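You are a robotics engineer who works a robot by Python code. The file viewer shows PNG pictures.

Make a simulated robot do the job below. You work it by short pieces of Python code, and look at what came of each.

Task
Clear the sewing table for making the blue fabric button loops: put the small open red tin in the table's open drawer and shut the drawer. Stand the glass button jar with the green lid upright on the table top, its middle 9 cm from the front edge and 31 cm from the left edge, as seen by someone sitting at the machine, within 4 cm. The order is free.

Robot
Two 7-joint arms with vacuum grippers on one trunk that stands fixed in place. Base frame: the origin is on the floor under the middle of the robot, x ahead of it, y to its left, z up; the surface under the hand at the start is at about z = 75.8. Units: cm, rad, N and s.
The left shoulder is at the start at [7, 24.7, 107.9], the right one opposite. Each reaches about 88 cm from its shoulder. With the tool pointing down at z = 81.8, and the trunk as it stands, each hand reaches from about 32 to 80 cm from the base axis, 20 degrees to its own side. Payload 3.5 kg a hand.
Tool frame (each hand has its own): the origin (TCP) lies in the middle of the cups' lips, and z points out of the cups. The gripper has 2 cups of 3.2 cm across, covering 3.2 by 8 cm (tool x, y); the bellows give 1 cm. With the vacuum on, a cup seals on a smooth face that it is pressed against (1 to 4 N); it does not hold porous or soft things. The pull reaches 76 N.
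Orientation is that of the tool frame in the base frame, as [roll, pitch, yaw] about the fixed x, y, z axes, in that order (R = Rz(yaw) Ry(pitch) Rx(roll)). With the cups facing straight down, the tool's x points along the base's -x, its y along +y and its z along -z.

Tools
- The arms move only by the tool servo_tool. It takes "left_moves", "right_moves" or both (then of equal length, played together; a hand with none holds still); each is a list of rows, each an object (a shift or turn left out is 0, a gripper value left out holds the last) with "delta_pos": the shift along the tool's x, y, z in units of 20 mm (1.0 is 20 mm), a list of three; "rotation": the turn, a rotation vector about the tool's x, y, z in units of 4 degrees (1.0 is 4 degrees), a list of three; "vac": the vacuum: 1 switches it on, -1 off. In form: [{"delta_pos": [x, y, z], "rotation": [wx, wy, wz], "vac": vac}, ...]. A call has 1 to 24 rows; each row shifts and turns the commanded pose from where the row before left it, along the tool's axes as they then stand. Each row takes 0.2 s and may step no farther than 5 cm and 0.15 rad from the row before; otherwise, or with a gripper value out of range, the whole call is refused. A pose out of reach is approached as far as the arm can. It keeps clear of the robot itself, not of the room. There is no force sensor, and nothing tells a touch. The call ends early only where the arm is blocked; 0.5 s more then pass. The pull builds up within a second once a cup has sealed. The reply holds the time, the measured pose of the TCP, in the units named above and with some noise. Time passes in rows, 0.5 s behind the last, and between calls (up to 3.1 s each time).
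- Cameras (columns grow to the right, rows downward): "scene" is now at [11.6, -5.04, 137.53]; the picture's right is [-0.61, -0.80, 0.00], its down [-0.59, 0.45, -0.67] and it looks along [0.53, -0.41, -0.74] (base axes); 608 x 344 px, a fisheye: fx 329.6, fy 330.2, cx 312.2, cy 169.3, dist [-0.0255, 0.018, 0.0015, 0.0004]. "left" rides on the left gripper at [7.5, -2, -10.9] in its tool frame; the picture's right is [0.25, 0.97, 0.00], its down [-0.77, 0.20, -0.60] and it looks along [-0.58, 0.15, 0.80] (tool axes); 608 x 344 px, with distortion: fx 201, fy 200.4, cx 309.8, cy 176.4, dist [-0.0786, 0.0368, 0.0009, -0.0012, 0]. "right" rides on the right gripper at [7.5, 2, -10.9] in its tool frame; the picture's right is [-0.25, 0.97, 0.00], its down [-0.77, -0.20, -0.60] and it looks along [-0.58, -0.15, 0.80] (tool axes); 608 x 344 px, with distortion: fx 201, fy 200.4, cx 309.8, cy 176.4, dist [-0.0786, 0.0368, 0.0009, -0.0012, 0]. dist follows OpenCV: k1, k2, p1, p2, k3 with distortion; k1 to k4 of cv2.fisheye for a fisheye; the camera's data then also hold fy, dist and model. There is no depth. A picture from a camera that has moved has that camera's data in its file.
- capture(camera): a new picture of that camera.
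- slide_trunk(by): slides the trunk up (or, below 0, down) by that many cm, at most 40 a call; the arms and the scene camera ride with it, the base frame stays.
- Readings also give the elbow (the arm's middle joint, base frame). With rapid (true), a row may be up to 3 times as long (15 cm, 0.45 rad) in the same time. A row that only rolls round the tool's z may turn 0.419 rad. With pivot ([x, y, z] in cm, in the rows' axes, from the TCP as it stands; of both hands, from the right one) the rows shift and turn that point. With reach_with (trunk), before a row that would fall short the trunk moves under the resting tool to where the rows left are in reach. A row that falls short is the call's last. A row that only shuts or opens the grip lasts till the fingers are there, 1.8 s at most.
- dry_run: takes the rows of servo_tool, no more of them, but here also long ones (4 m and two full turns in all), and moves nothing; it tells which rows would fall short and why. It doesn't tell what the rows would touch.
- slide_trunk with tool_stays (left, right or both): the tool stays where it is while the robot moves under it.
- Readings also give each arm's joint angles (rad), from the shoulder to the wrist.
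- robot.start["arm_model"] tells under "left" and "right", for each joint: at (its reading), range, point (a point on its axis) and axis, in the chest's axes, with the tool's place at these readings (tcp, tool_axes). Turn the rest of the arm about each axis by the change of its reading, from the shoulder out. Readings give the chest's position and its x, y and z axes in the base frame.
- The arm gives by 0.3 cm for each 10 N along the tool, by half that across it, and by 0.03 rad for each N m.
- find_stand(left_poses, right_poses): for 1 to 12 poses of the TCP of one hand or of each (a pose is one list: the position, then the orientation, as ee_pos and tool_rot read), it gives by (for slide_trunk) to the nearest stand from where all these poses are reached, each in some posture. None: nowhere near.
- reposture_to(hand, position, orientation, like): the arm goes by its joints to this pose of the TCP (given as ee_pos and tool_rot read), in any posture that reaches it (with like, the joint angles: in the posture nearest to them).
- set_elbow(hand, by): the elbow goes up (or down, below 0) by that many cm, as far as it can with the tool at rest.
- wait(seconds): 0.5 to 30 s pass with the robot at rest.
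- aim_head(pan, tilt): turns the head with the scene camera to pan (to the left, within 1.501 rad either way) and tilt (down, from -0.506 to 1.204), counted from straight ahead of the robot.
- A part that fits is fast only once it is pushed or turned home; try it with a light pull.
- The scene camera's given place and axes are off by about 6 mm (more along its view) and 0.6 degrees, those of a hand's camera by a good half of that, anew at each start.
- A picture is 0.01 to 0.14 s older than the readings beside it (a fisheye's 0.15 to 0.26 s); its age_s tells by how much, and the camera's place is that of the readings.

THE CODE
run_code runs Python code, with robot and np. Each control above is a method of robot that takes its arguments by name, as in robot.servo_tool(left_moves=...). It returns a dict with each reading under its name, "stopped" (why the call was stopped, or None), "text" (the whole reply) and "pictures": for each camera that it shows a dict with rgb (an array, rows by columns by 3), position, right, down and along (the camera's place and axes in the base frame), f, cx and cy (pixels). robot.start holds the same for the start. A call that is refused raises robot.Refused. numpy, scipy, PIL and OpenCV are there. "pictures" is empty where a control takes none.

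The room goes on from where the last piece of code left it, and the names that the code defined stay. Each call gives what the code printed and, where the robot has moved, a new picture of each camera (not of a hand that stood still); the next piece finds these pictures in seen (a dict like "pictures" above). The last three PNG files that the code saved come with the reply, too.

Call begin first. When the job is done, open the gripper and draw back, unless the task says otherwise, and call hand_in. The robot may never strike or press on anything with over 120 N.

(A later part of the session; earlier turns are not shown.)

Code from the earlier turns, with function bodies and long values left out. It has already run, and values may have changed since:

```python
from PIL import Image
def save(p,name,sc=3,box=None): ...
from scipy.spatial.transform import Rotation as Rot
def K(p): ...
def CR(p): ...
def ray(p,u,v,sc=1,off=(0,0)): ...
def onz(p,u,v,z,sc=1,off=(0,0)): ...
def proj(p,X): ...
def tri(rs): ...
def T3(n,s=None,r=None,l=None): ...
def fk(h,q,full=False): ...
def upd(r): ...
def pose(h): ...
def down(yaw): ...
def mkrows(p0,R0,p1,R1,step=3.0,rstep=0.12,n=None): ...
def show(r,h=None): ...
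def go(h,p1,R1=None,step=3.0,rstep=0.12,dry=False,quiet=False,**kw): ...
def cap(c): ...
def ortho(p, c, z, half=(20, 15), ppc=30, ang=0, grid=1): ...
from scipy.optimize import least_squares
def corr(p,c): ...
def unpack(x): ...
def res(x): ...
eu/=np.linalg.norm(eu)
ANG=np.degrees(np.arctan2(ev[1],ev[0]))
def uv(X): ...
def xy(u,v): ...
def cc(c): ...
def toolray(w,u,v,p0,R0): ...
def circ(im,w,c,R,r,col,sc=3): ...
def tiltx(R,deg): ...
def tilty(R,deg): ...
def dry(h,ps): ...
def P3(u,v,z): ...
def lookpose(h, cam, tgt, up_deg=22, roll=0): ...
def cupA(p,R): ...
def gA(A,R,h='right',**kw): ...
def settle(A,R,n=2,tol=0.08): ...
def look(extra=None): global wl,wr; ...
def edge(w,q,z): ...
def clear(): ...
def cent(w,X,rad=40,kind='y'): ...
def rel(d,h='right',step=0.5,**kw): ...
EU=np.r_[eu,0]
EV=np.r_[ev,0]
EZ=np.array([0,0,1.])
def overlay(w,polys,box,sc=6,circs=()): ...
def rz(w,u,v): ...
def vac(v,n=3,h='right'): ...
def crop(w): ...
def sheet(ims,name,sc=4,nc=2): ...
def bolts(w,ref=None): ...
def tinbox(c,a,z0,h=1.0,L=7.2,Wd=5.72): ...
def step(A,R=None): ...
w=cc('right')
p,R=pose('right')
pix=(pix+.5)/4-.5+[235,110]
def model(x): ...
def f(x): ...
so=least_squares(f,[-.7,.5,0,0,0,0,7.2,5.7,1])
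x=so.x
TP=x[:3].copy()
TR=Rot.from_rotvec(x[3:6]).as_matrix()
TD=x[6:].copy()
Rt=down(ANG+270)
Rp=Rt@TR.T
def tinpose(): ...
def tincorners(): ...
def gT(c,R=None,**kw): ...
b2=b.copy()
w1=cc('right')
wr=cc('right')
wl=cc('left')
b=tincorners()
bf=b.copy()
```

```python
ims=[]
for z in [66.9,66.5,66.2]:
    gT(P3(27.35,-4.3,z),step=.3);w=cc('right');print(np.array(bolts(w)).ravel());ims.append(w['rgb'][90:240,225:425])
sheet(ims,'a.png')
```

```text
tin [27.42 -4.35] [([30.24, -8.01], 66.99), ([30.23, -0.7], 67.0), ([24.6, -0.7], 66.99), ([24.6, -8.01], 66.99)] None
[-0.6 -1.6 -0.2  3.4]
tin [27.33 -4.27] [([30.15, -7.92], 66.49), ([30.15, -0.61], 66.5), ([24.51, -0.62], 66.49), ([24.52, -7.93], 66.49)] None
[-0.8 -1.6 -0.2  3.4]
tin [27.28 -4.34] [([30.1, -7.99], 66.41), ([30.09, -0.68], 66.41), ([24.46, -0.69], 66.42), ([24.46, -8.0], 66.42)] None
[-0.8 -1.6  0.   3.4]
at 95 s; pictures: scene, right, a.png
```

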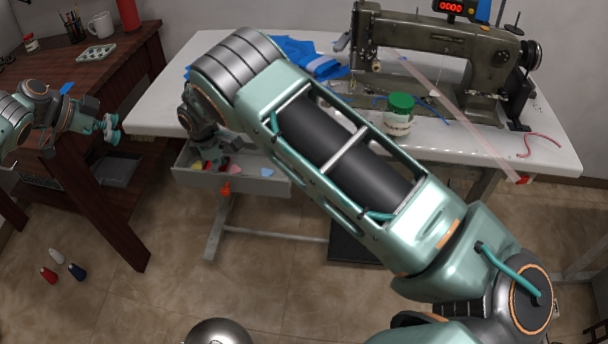

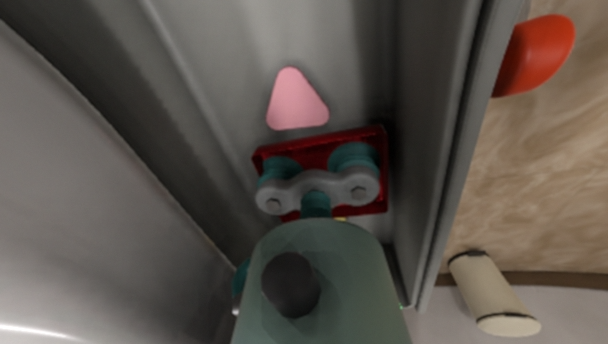

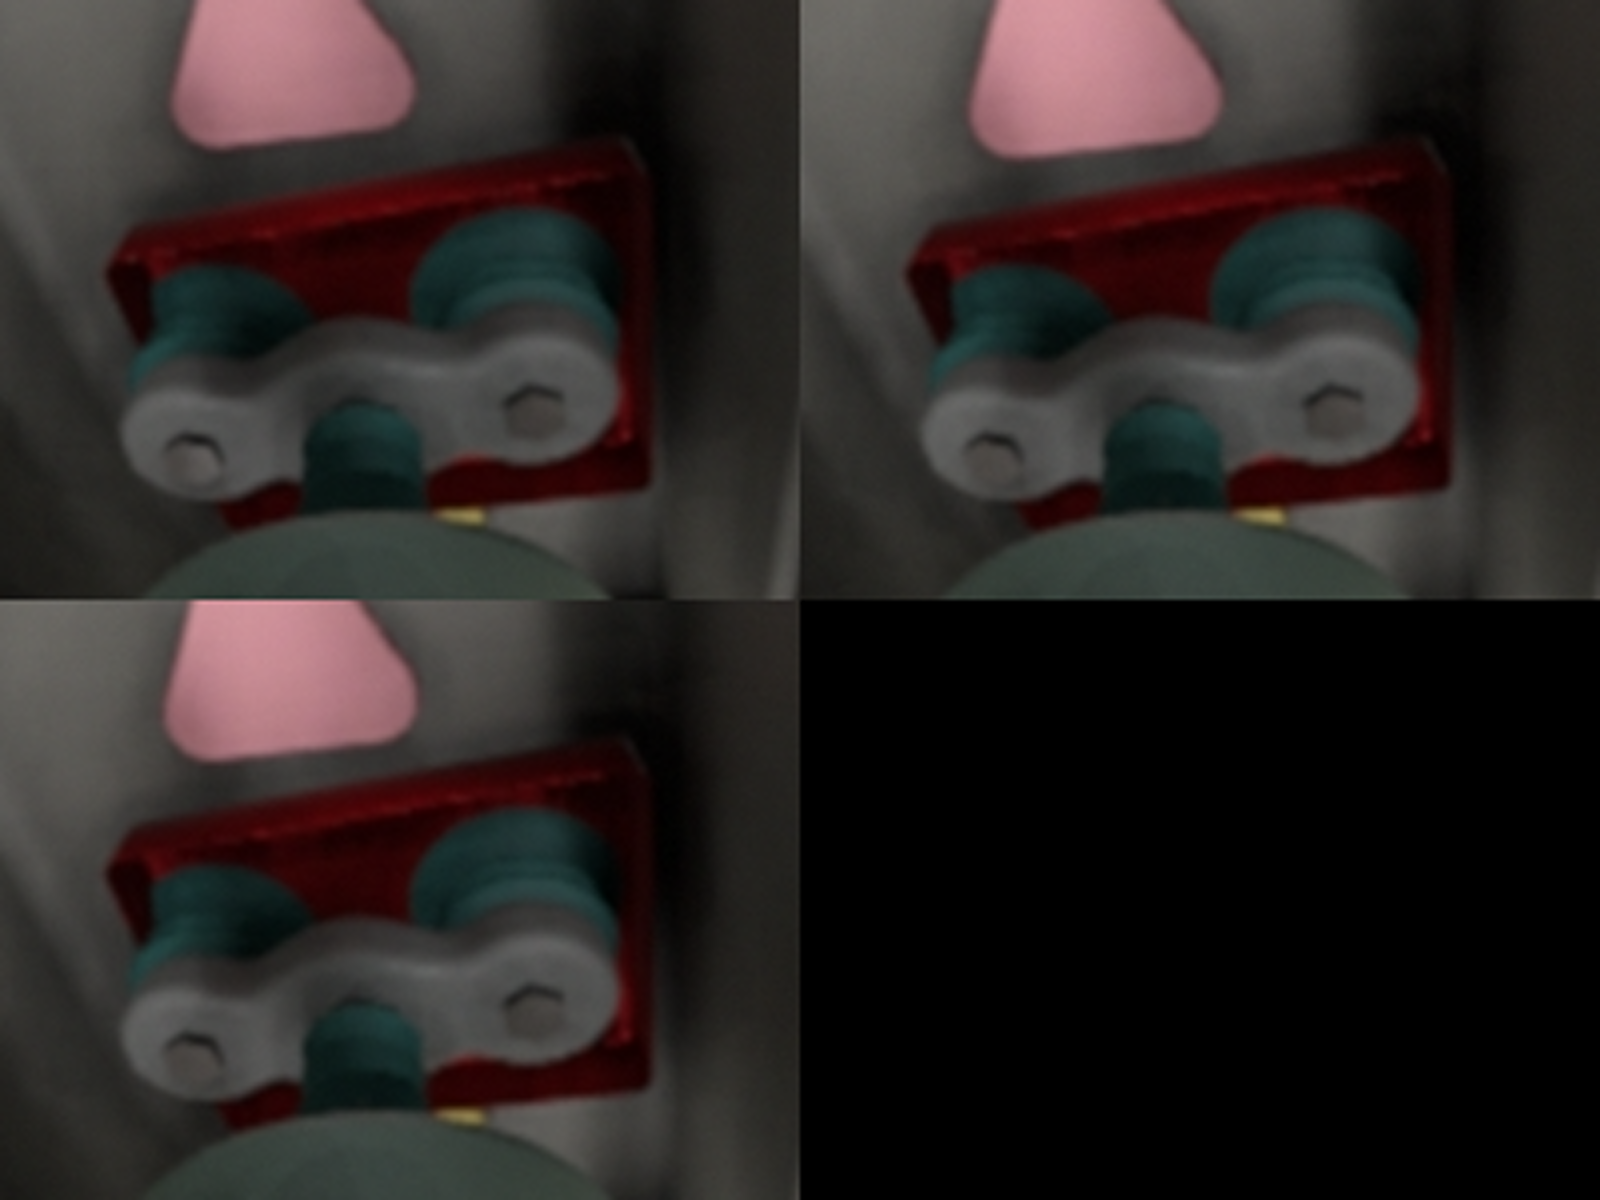

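```python
ims=ims[2:3]
for i in range(1):
    rel(-0.25*EZ,step=.15);w=cc('right');print(np.array(bolts(w)).ravel(),tincorners()[:,2]);ims.append(w['rgb'][90:240,225:425])
for i in range(3):
    upd(robot.wait(seconds=0.5));print(tincorners()[:,2].mean())
sheet(ims,'a.png')
```

```text
A uv [27.92 -6.1 ] z 66.04 xy [ 66.08 -17.37] stopped None
[-0.6 -1.2  0.   3.6] [66.38 66.38 66.39 66.39]
66.39519809192797
66.36519809192797
66.30647811119067
at 97 s; pictures: scene, a.png
```

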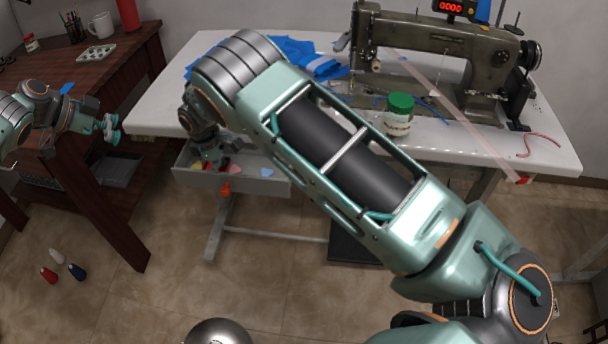

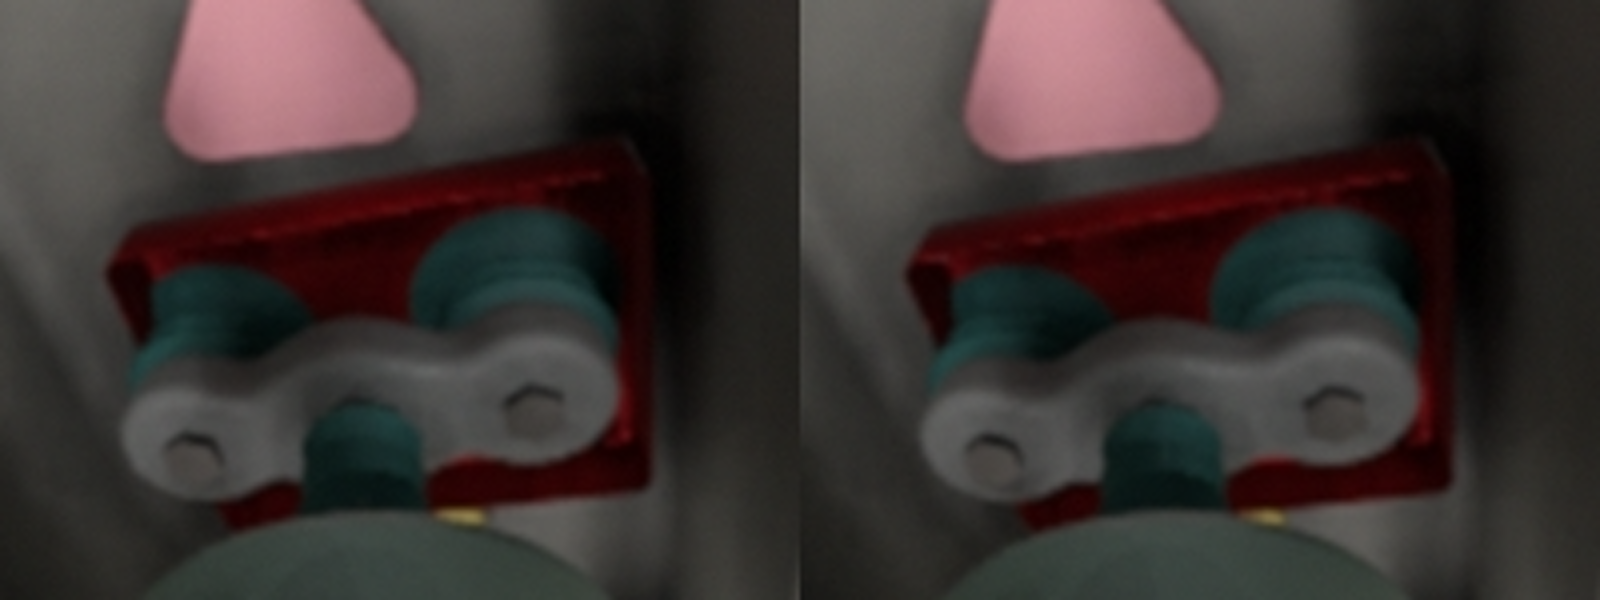

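```python
vac(-1,8);w=cc('right');print(np.array(bolts(w)).ravel());ims=[w['rgb'][90:240,225:425]]
rel(0.9*EZ,step=.2);w=cc('right');print(np.array(bolts(w)).ravel());ims.append(w['rgb'][90:240,225:425])
rel(1.5*EZ,step=.3);w=cc('right');print(np.array(bolts(w)).ravel());ims.append(w['rgb'][90:240,225:425])
sheet(ims,'a.png')
```

```text
[-1.4  3.2 -9.  -8. ]
A uv [27.9  -6.16] z 66.44 xy [ 66.05 -17.32] stopped None
[0.6 0.  0.6 0. ]
A uv [27.72 -6.04] z 67.85 xy [ 66.26 -17.28] stopped None
[ 0.4 -0.2  0.4  0.2]
at 102 s; pictures: scene, right, a.png
```

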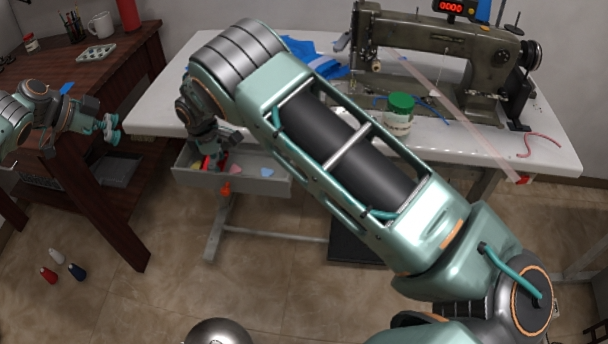

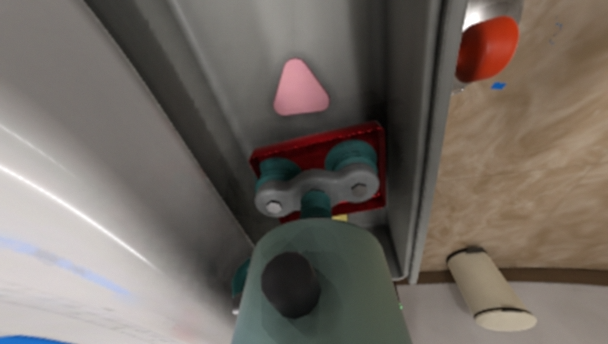

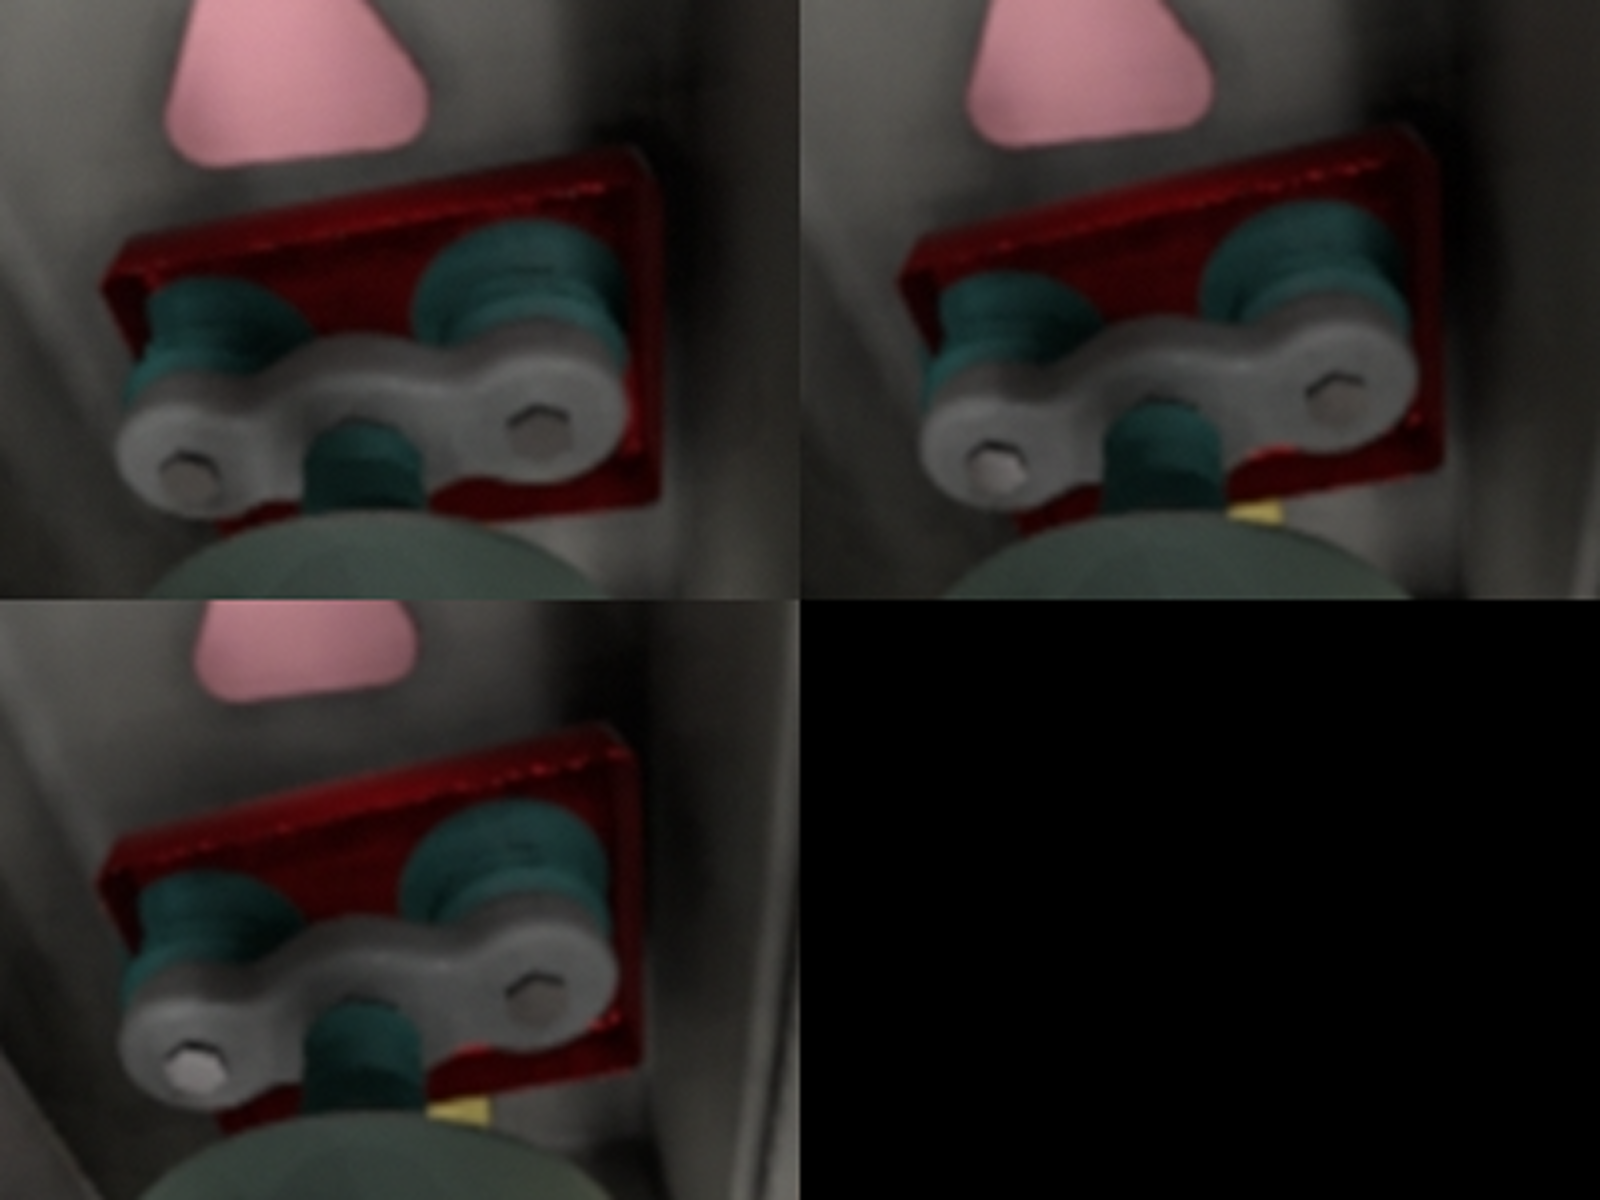

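```python
wq=w;ims=[w['rgb'][90:240,225:425]]
rel(-1.0*EZ,step=.25)
upd(robot.wait(seconds=8));w=cc('right');print(np.array(bolts(w)).ravel());ims.append(w['rgb'][90:240,225:425])
sheet([np.clip((i/255.)**0.7*255,0,255) for i in ims],'a.png')
wl=cc('left');save(np.clip((wl['rgb']/255.)**0.6*255,0,255),'b.png',10,(250,45,350,125))
```

```text
A uv [27.77 -6.  ] z 66.88 xy [ 66.26 -17.34] stopped None
[0.6 0.2 0.4 0.2]
at 111 s; pictures: scene, right, a.png, b.png
```

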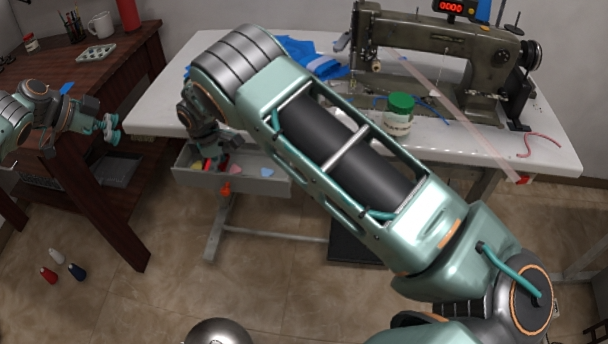

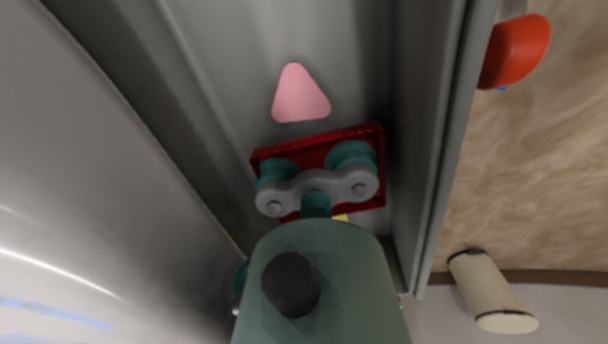

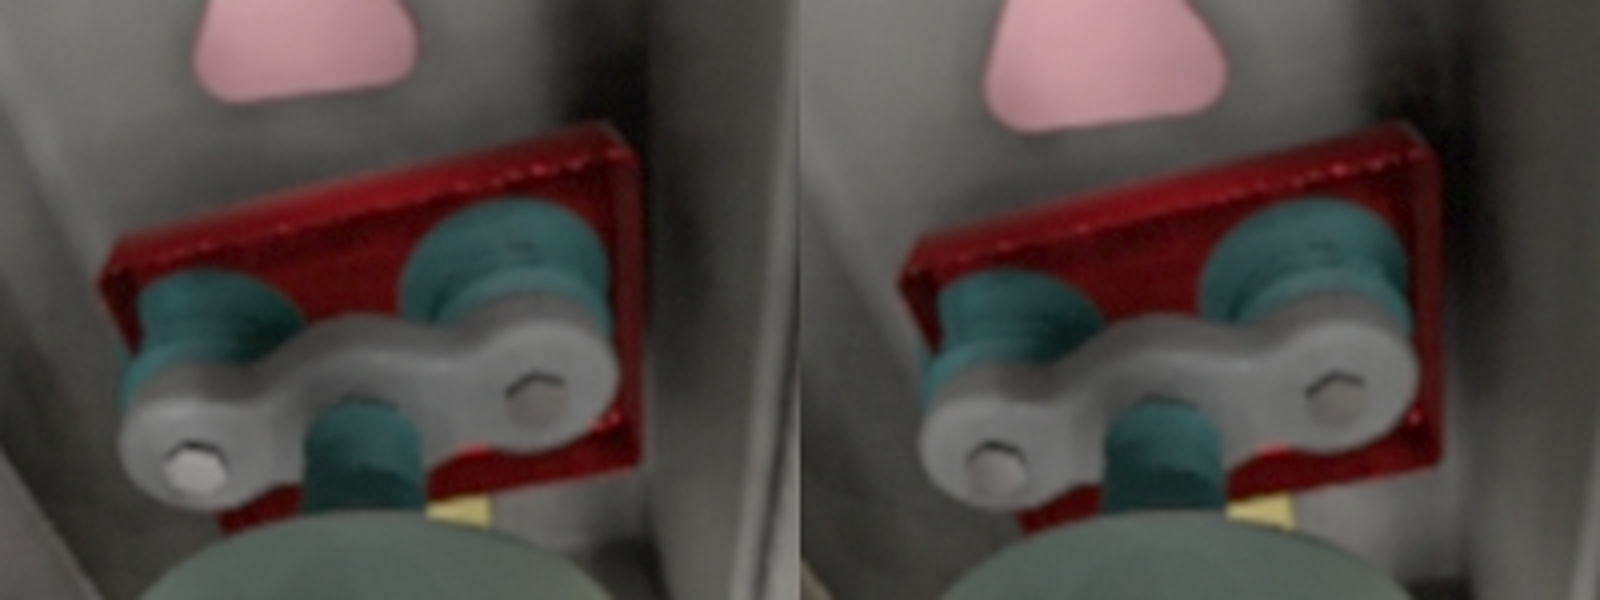

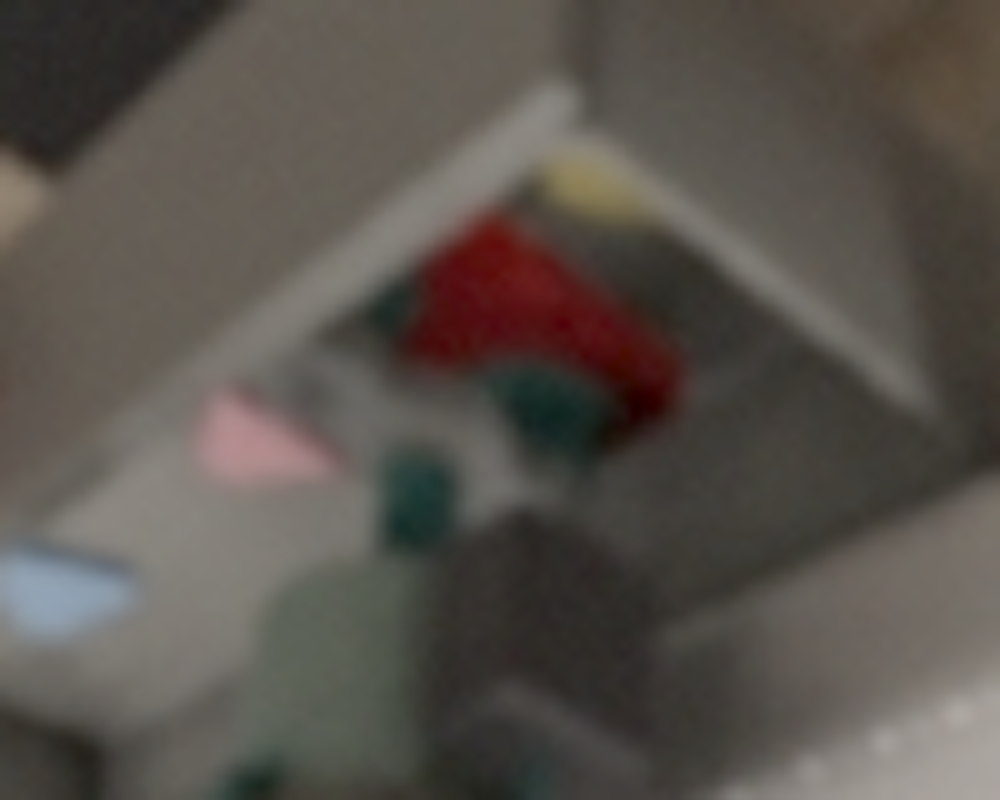

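```python
p,R=lookpose('left',P3(2,-28,96),P3(27,-2,70),18,180)
go('left',p,R)
Pv=P3(27.95,-3.9,68.5)
def peelpose(roll,c,tx=4.6,du=0,dv=0,dz=0):
    R=tilty(tiltx(down(ANG+270),tx),roll);return Pv+du*EU+dv*EV+dz*EZ+(2.2+c)*R[:,2],R
p,R=peelpose(10,.5);print('lean of top in u',-R[:2,2]@eu, uv(p),p[2])
print(dry('right',[peelpose(a,.8) for a in(0,10,20,27)]))
def bright(i,g=.7): return np.clip((i/255.)**g*255,0,255)
ims=[]
def peel(roll,c,**k):
    p,R=peelpose(roll,c,**k);r=go('right',p,R,step=.25,rstep=.03,quiet=True);p1,R1=pose('right');w=cc('right')
    print(roll,c,'err tool',R.T@(p1-p),np.degrees(Rot.from_matrix(R.T@R1).as_rotvec()),r['stopped']);ims.append(bright(w['rgb'][90:240,225:425]));return w
peel(0,.4);peel(5,.5);w=peel(10,.6)
sheet(ims,'a.png');wl=cc('left');save(bright(wl['rgb'],.6),'b.png',10,(255,55,355,135))
```

```text
t 112.0 stopped None chest 95.91
left [69.14, 4.32, 91.84] [2.961, 0.59, 1.275] q [2.129, 0.148, 0.693, 0.997, 0.122, -1.1, -1.681] elb [38.2, 27.87, 112.81]
lean of top in u -0.17364817766693033 [28.42 -3.69] 65.84958396763518
every row is in reach
0 0.4 err tool [-0.05  0.01  0.07] [-0.04 -0.   -0.03] None
5 0.5 err tool [ 0.15  0.14 -0.15] [-0.02 -0.04  0.26] None
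10 0.6 err tool [ 0.01  0.08 -0.07] [ 0.2   0.1  -0.16] None
at 116 s; pictures: scene, right, left, a.png, b.png
```

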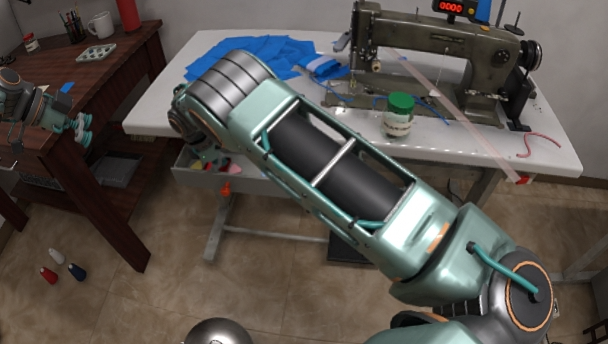

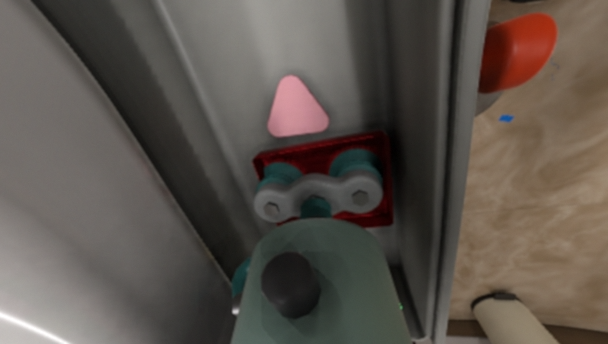

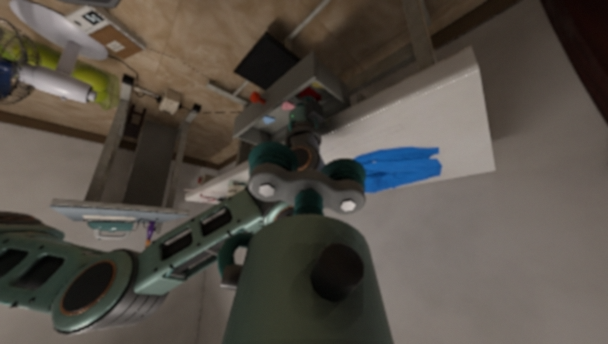

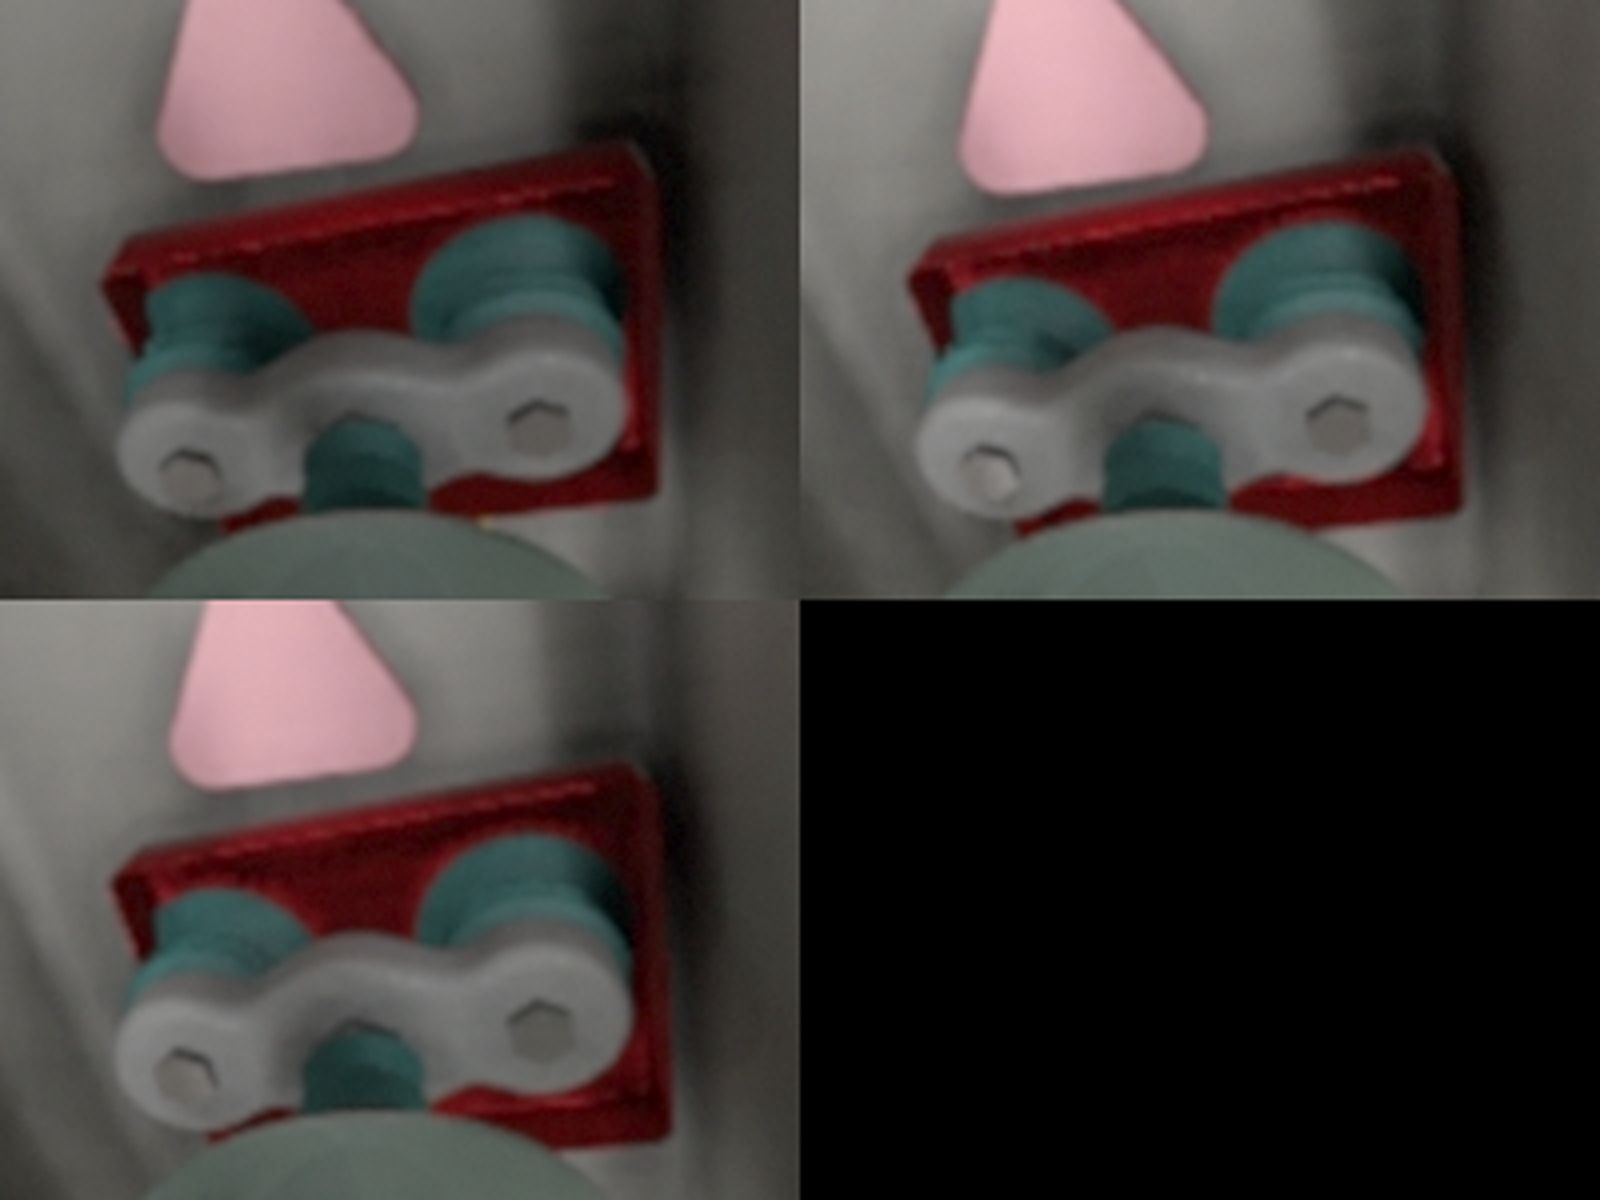

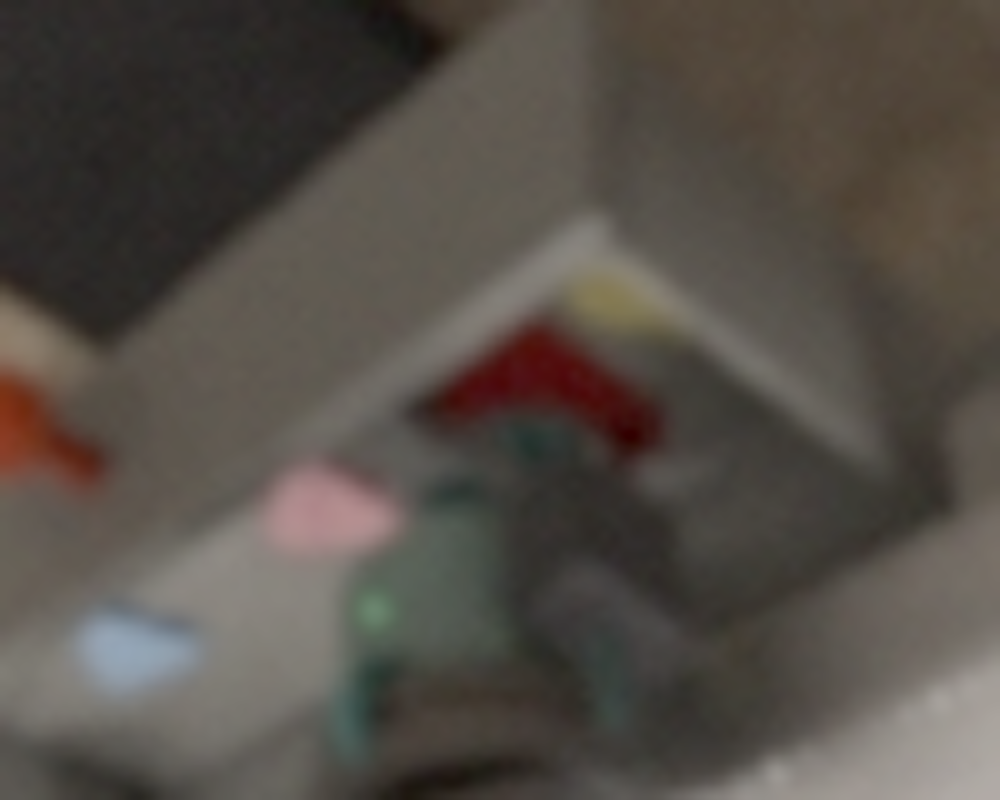

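```python
ims=[]
def clear2():
    p,R=pose('right')
    for q in [(-4.7,-1.4,-6.3),(-4.7,-1.4,-9.7),(0,-3.55,-7)]:
        X=p+R@q;print('  ',uv(X),round(X[2],2),end=';')
    print()
for a,c in[(14,.7),(18,.8),(22,.9)]:
    w=peel(a,c,du=-.1);clear2()
sheet(ims,'a.png');wl=cc('left');save(bright(wl['rgb'],.6),'b.png',10,(255,55,355,135))
```

```text
14 0.7 err tool [-0.08 -0.22 -0.13] [-0.26 -0.46 -0.33] None
   [22.39 -2.47] 70.93;   [21.6  -2.72] 74.23;   [26.79 -0.44] 72.87;
18 0.8 err tool [ 0.05 -0.03  0.08] [ 0.17 -0.09  0.41] None
   [22.45 -2.59] 70.25;   [21.41 -2.86] 73.48;   [26.72 -0.65] 72.54;
22 0.9 err tool [-0.02  0.02 -0.11] [-0.29 -0.14  0.17] None
   [22.24 -2.58] 69.92;   [20.98 -2.82] 73.07;   [26.36 -0.64] 72.48;
at 119 s; pictures: scene, right, a.png, b.png
```

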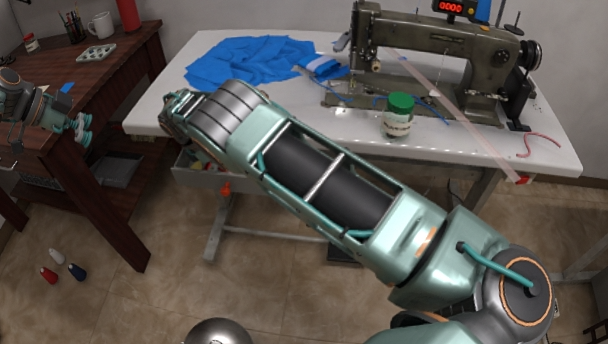

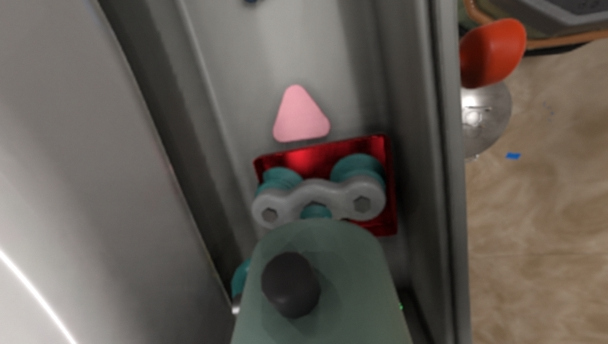

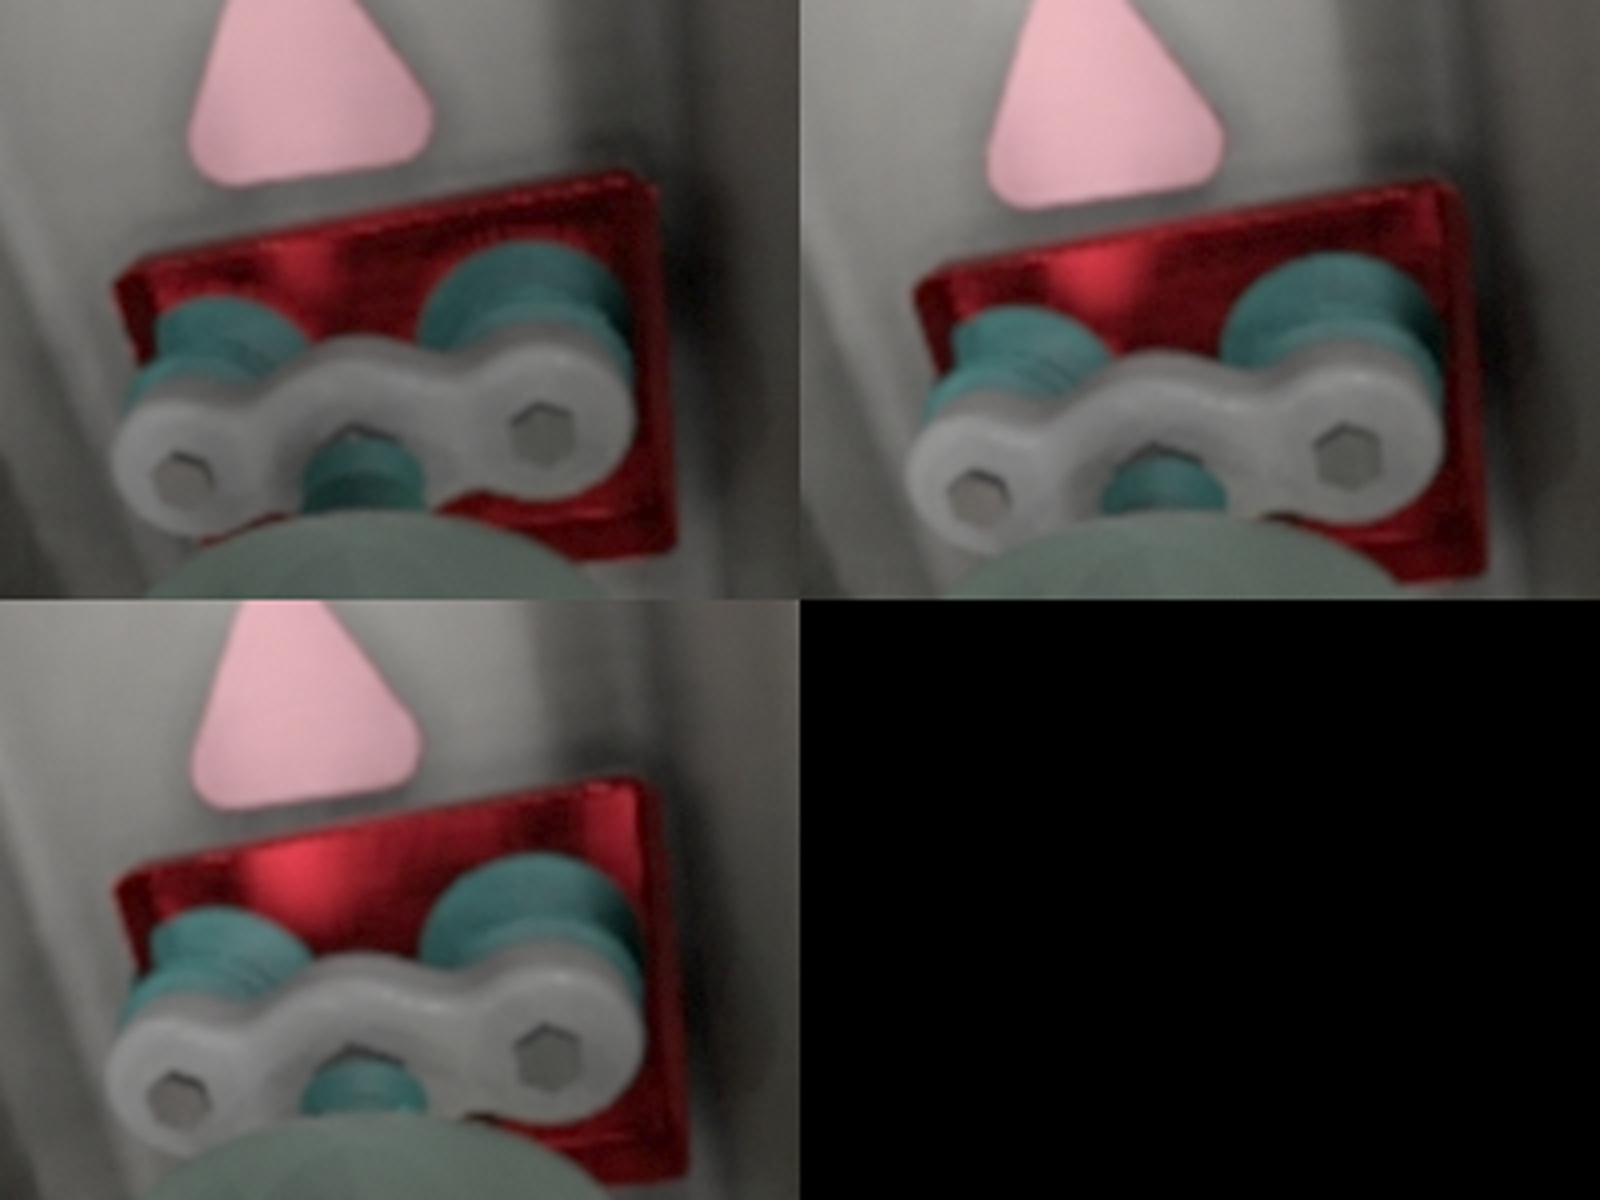

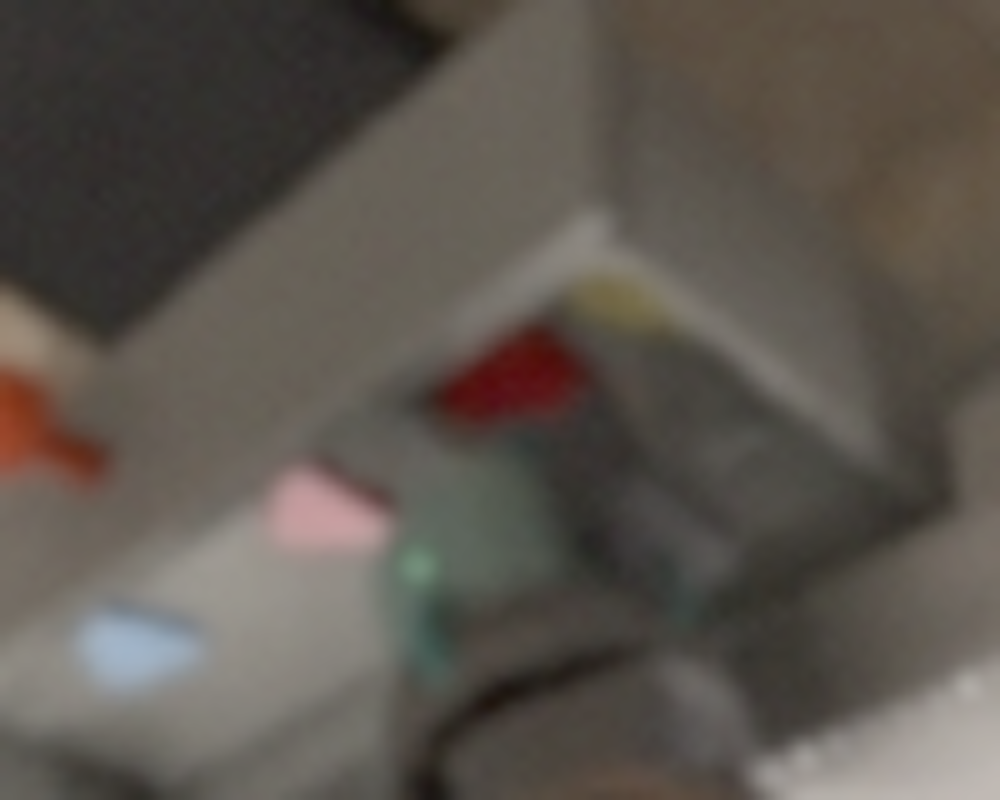

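```python
ims=ims[-1:]
for a,c,du,dz in[(26,.9,-.3,.18),(30,.9,-.45,.26)]:
    w=peel(a,c,du=du,dz=dz);clear2()
sheet(ims,'a.png');wl=cc('left');save(bright(wl['rgb'],.6),'b.png',10,(255,55,355,135));show({'stopped':None},'right')
```

```text
26 0.9 err tool [-0.08 -0.03  0.11] [ 0.17  0.26 -0.21] None
   [21.97 -2.56] 69.44;   [20.47 -2.81] 72.48;   [25.87 -0.62] 72.31;
30 0.9 err tool [ 0.04  0.14 -0.01] [0.14 0.02 0.06] None
   [21.86 -2.69] 69.31;   [20.16 -2.94] 72.24;   [25.58 -0.8 ] 72.43;
t 120.5 stopped None chest 96.09
right [66.86, -19.8, 66.1] [-3.046, -0.522, -2.406] q [1.618, -0.269, -0.347, 0.536, -0.112, -1.491, -0.476] elb [42.04, -16.11, 94.95]
at 121 s; pictures: scene, right, a.png, b.png
```

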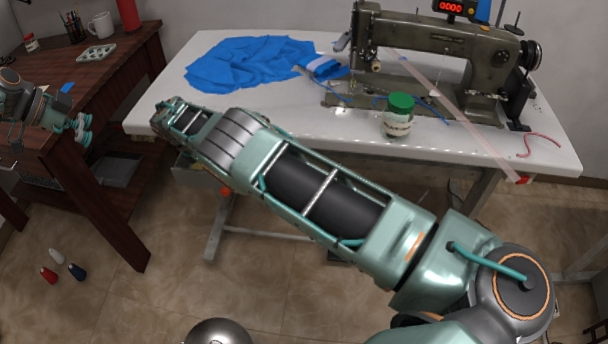

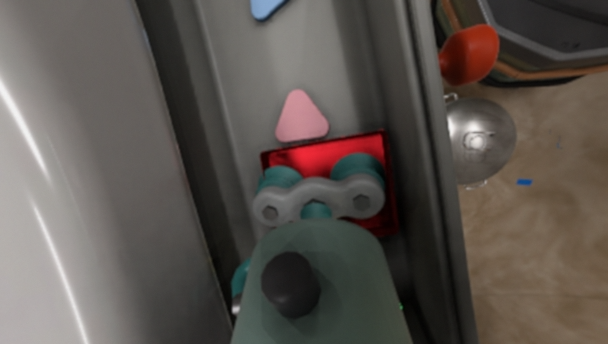

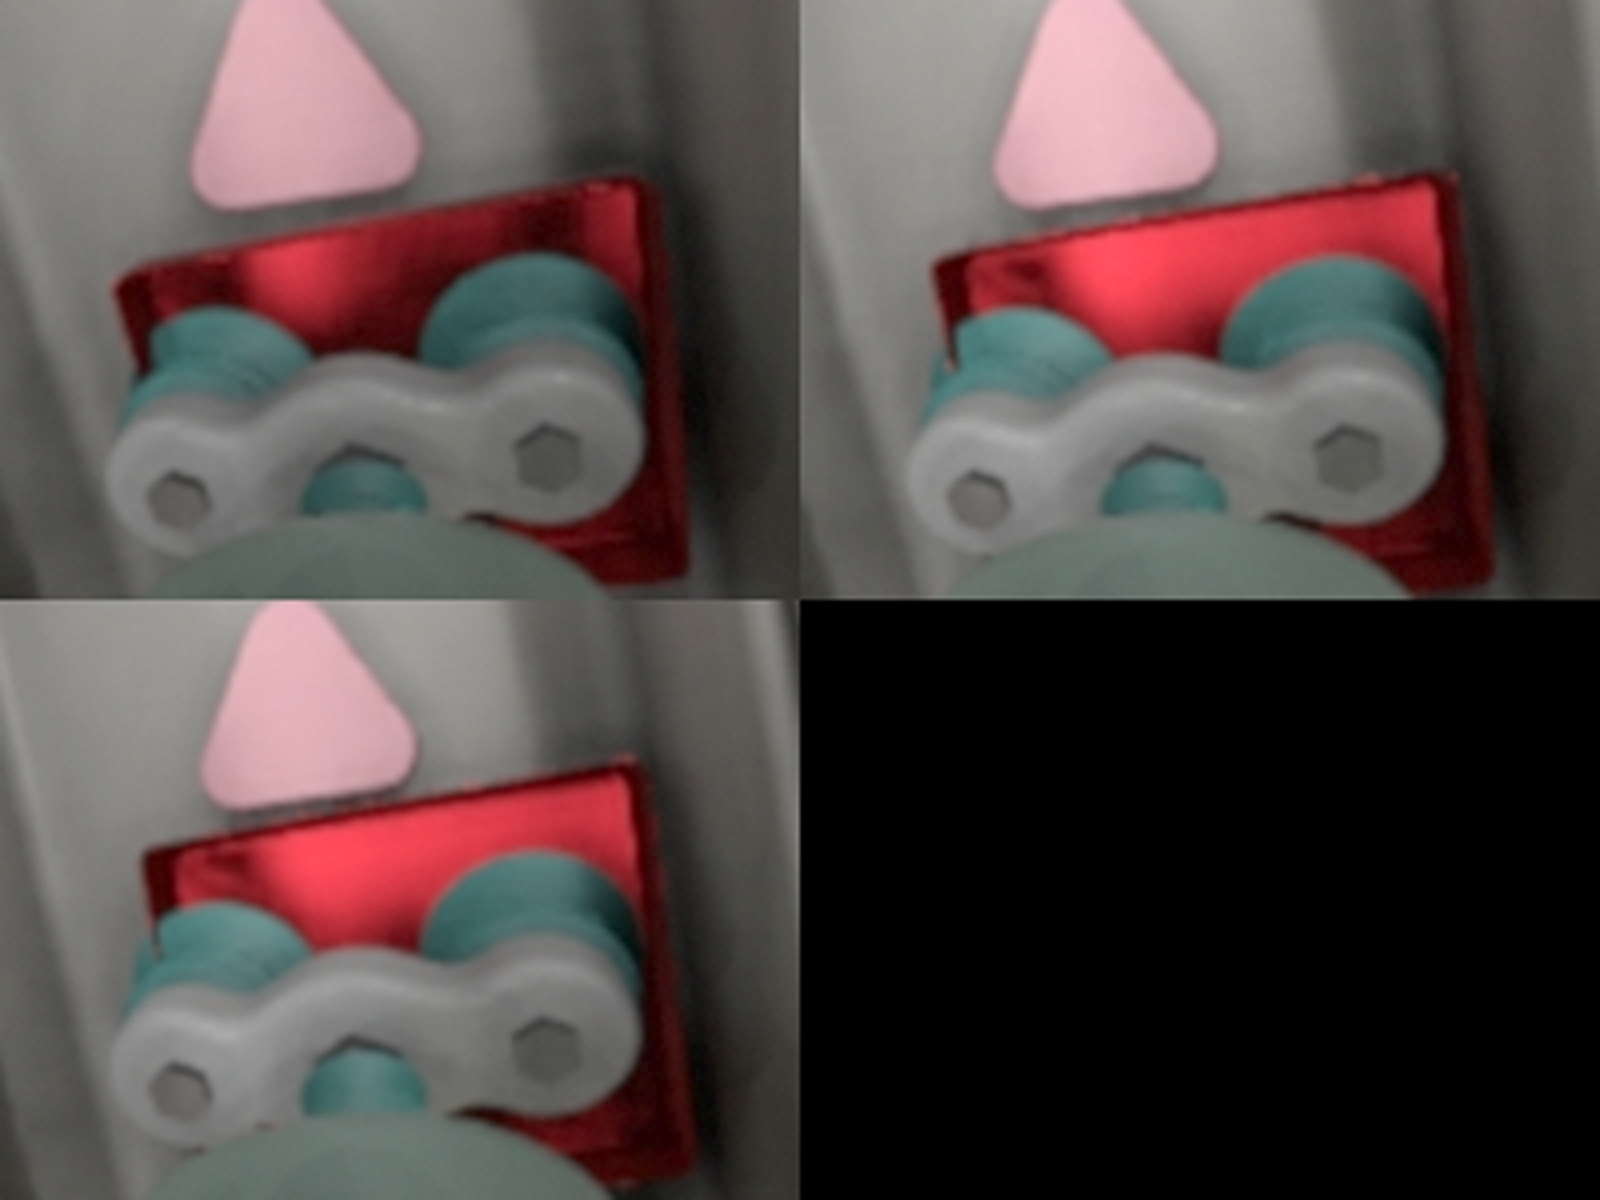

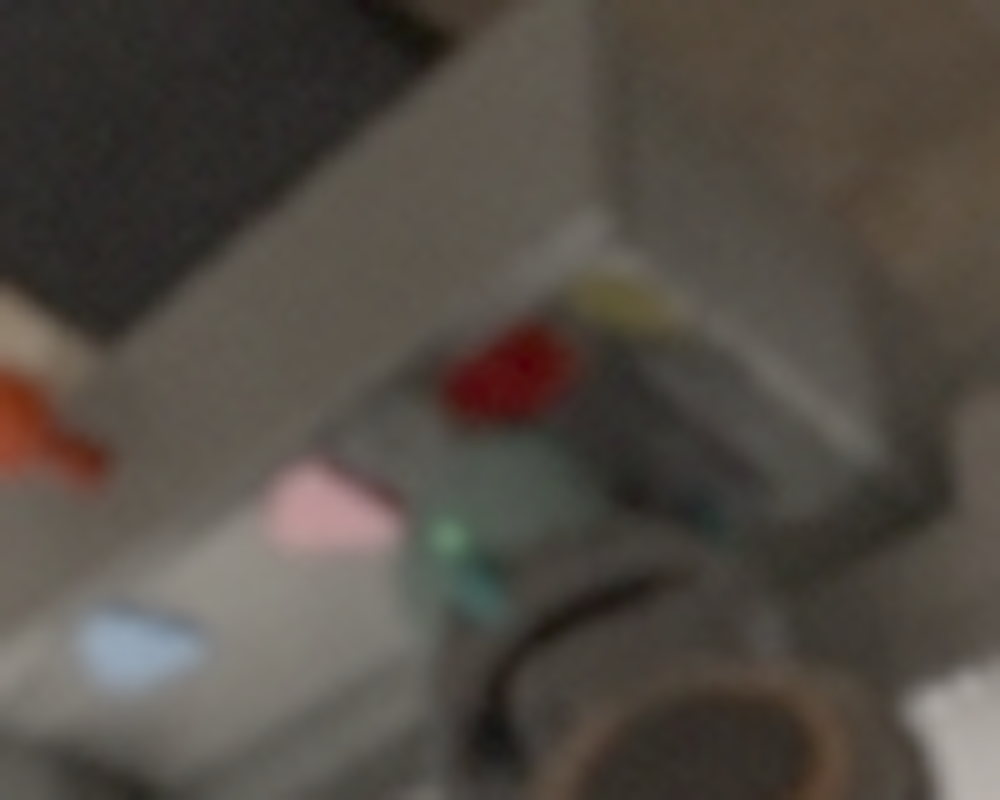

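```python
ims=ims[-1:]
for a,c,du,dz in[(30,.45,-.5,.3),(30,.15,-.7,.45),(30,0,-.8,1.2)]:
    w=peel(a,c,du=du,dz=dz);clear2()
sheet(ims,'a.png');wl=cc('left');save(bright(wl['rgb'],.6),'b.png',10,(255,55,355,135))
```

```text
30 0.45 err tool [ 0.01 -0.    0.07] [0.14 0.19 0.04] None
   [21.59 -2.57] 69.65;   [19.88 -2.82] 72.58;   [25.3  -0.67] 72.78;
30 0.15 err tool [-0.06 -0.16  0.23] [-0.38  0.23 -0.16] None
   [21.25 -2.39] 69.87;   [19.54 -2.6 ] 72.8;   [24.96 -0.46] 72.99;
30 0 err tool [-0.01  0.19  0.03] [0.19 0.25 0.03] None
   [21.02 -2.81] 70.93;   [19.31 -3.05] 73.86;   [24.72 -0.91] 74.07;
at 124 s; pictures: scene, right, a.png, b.png
```

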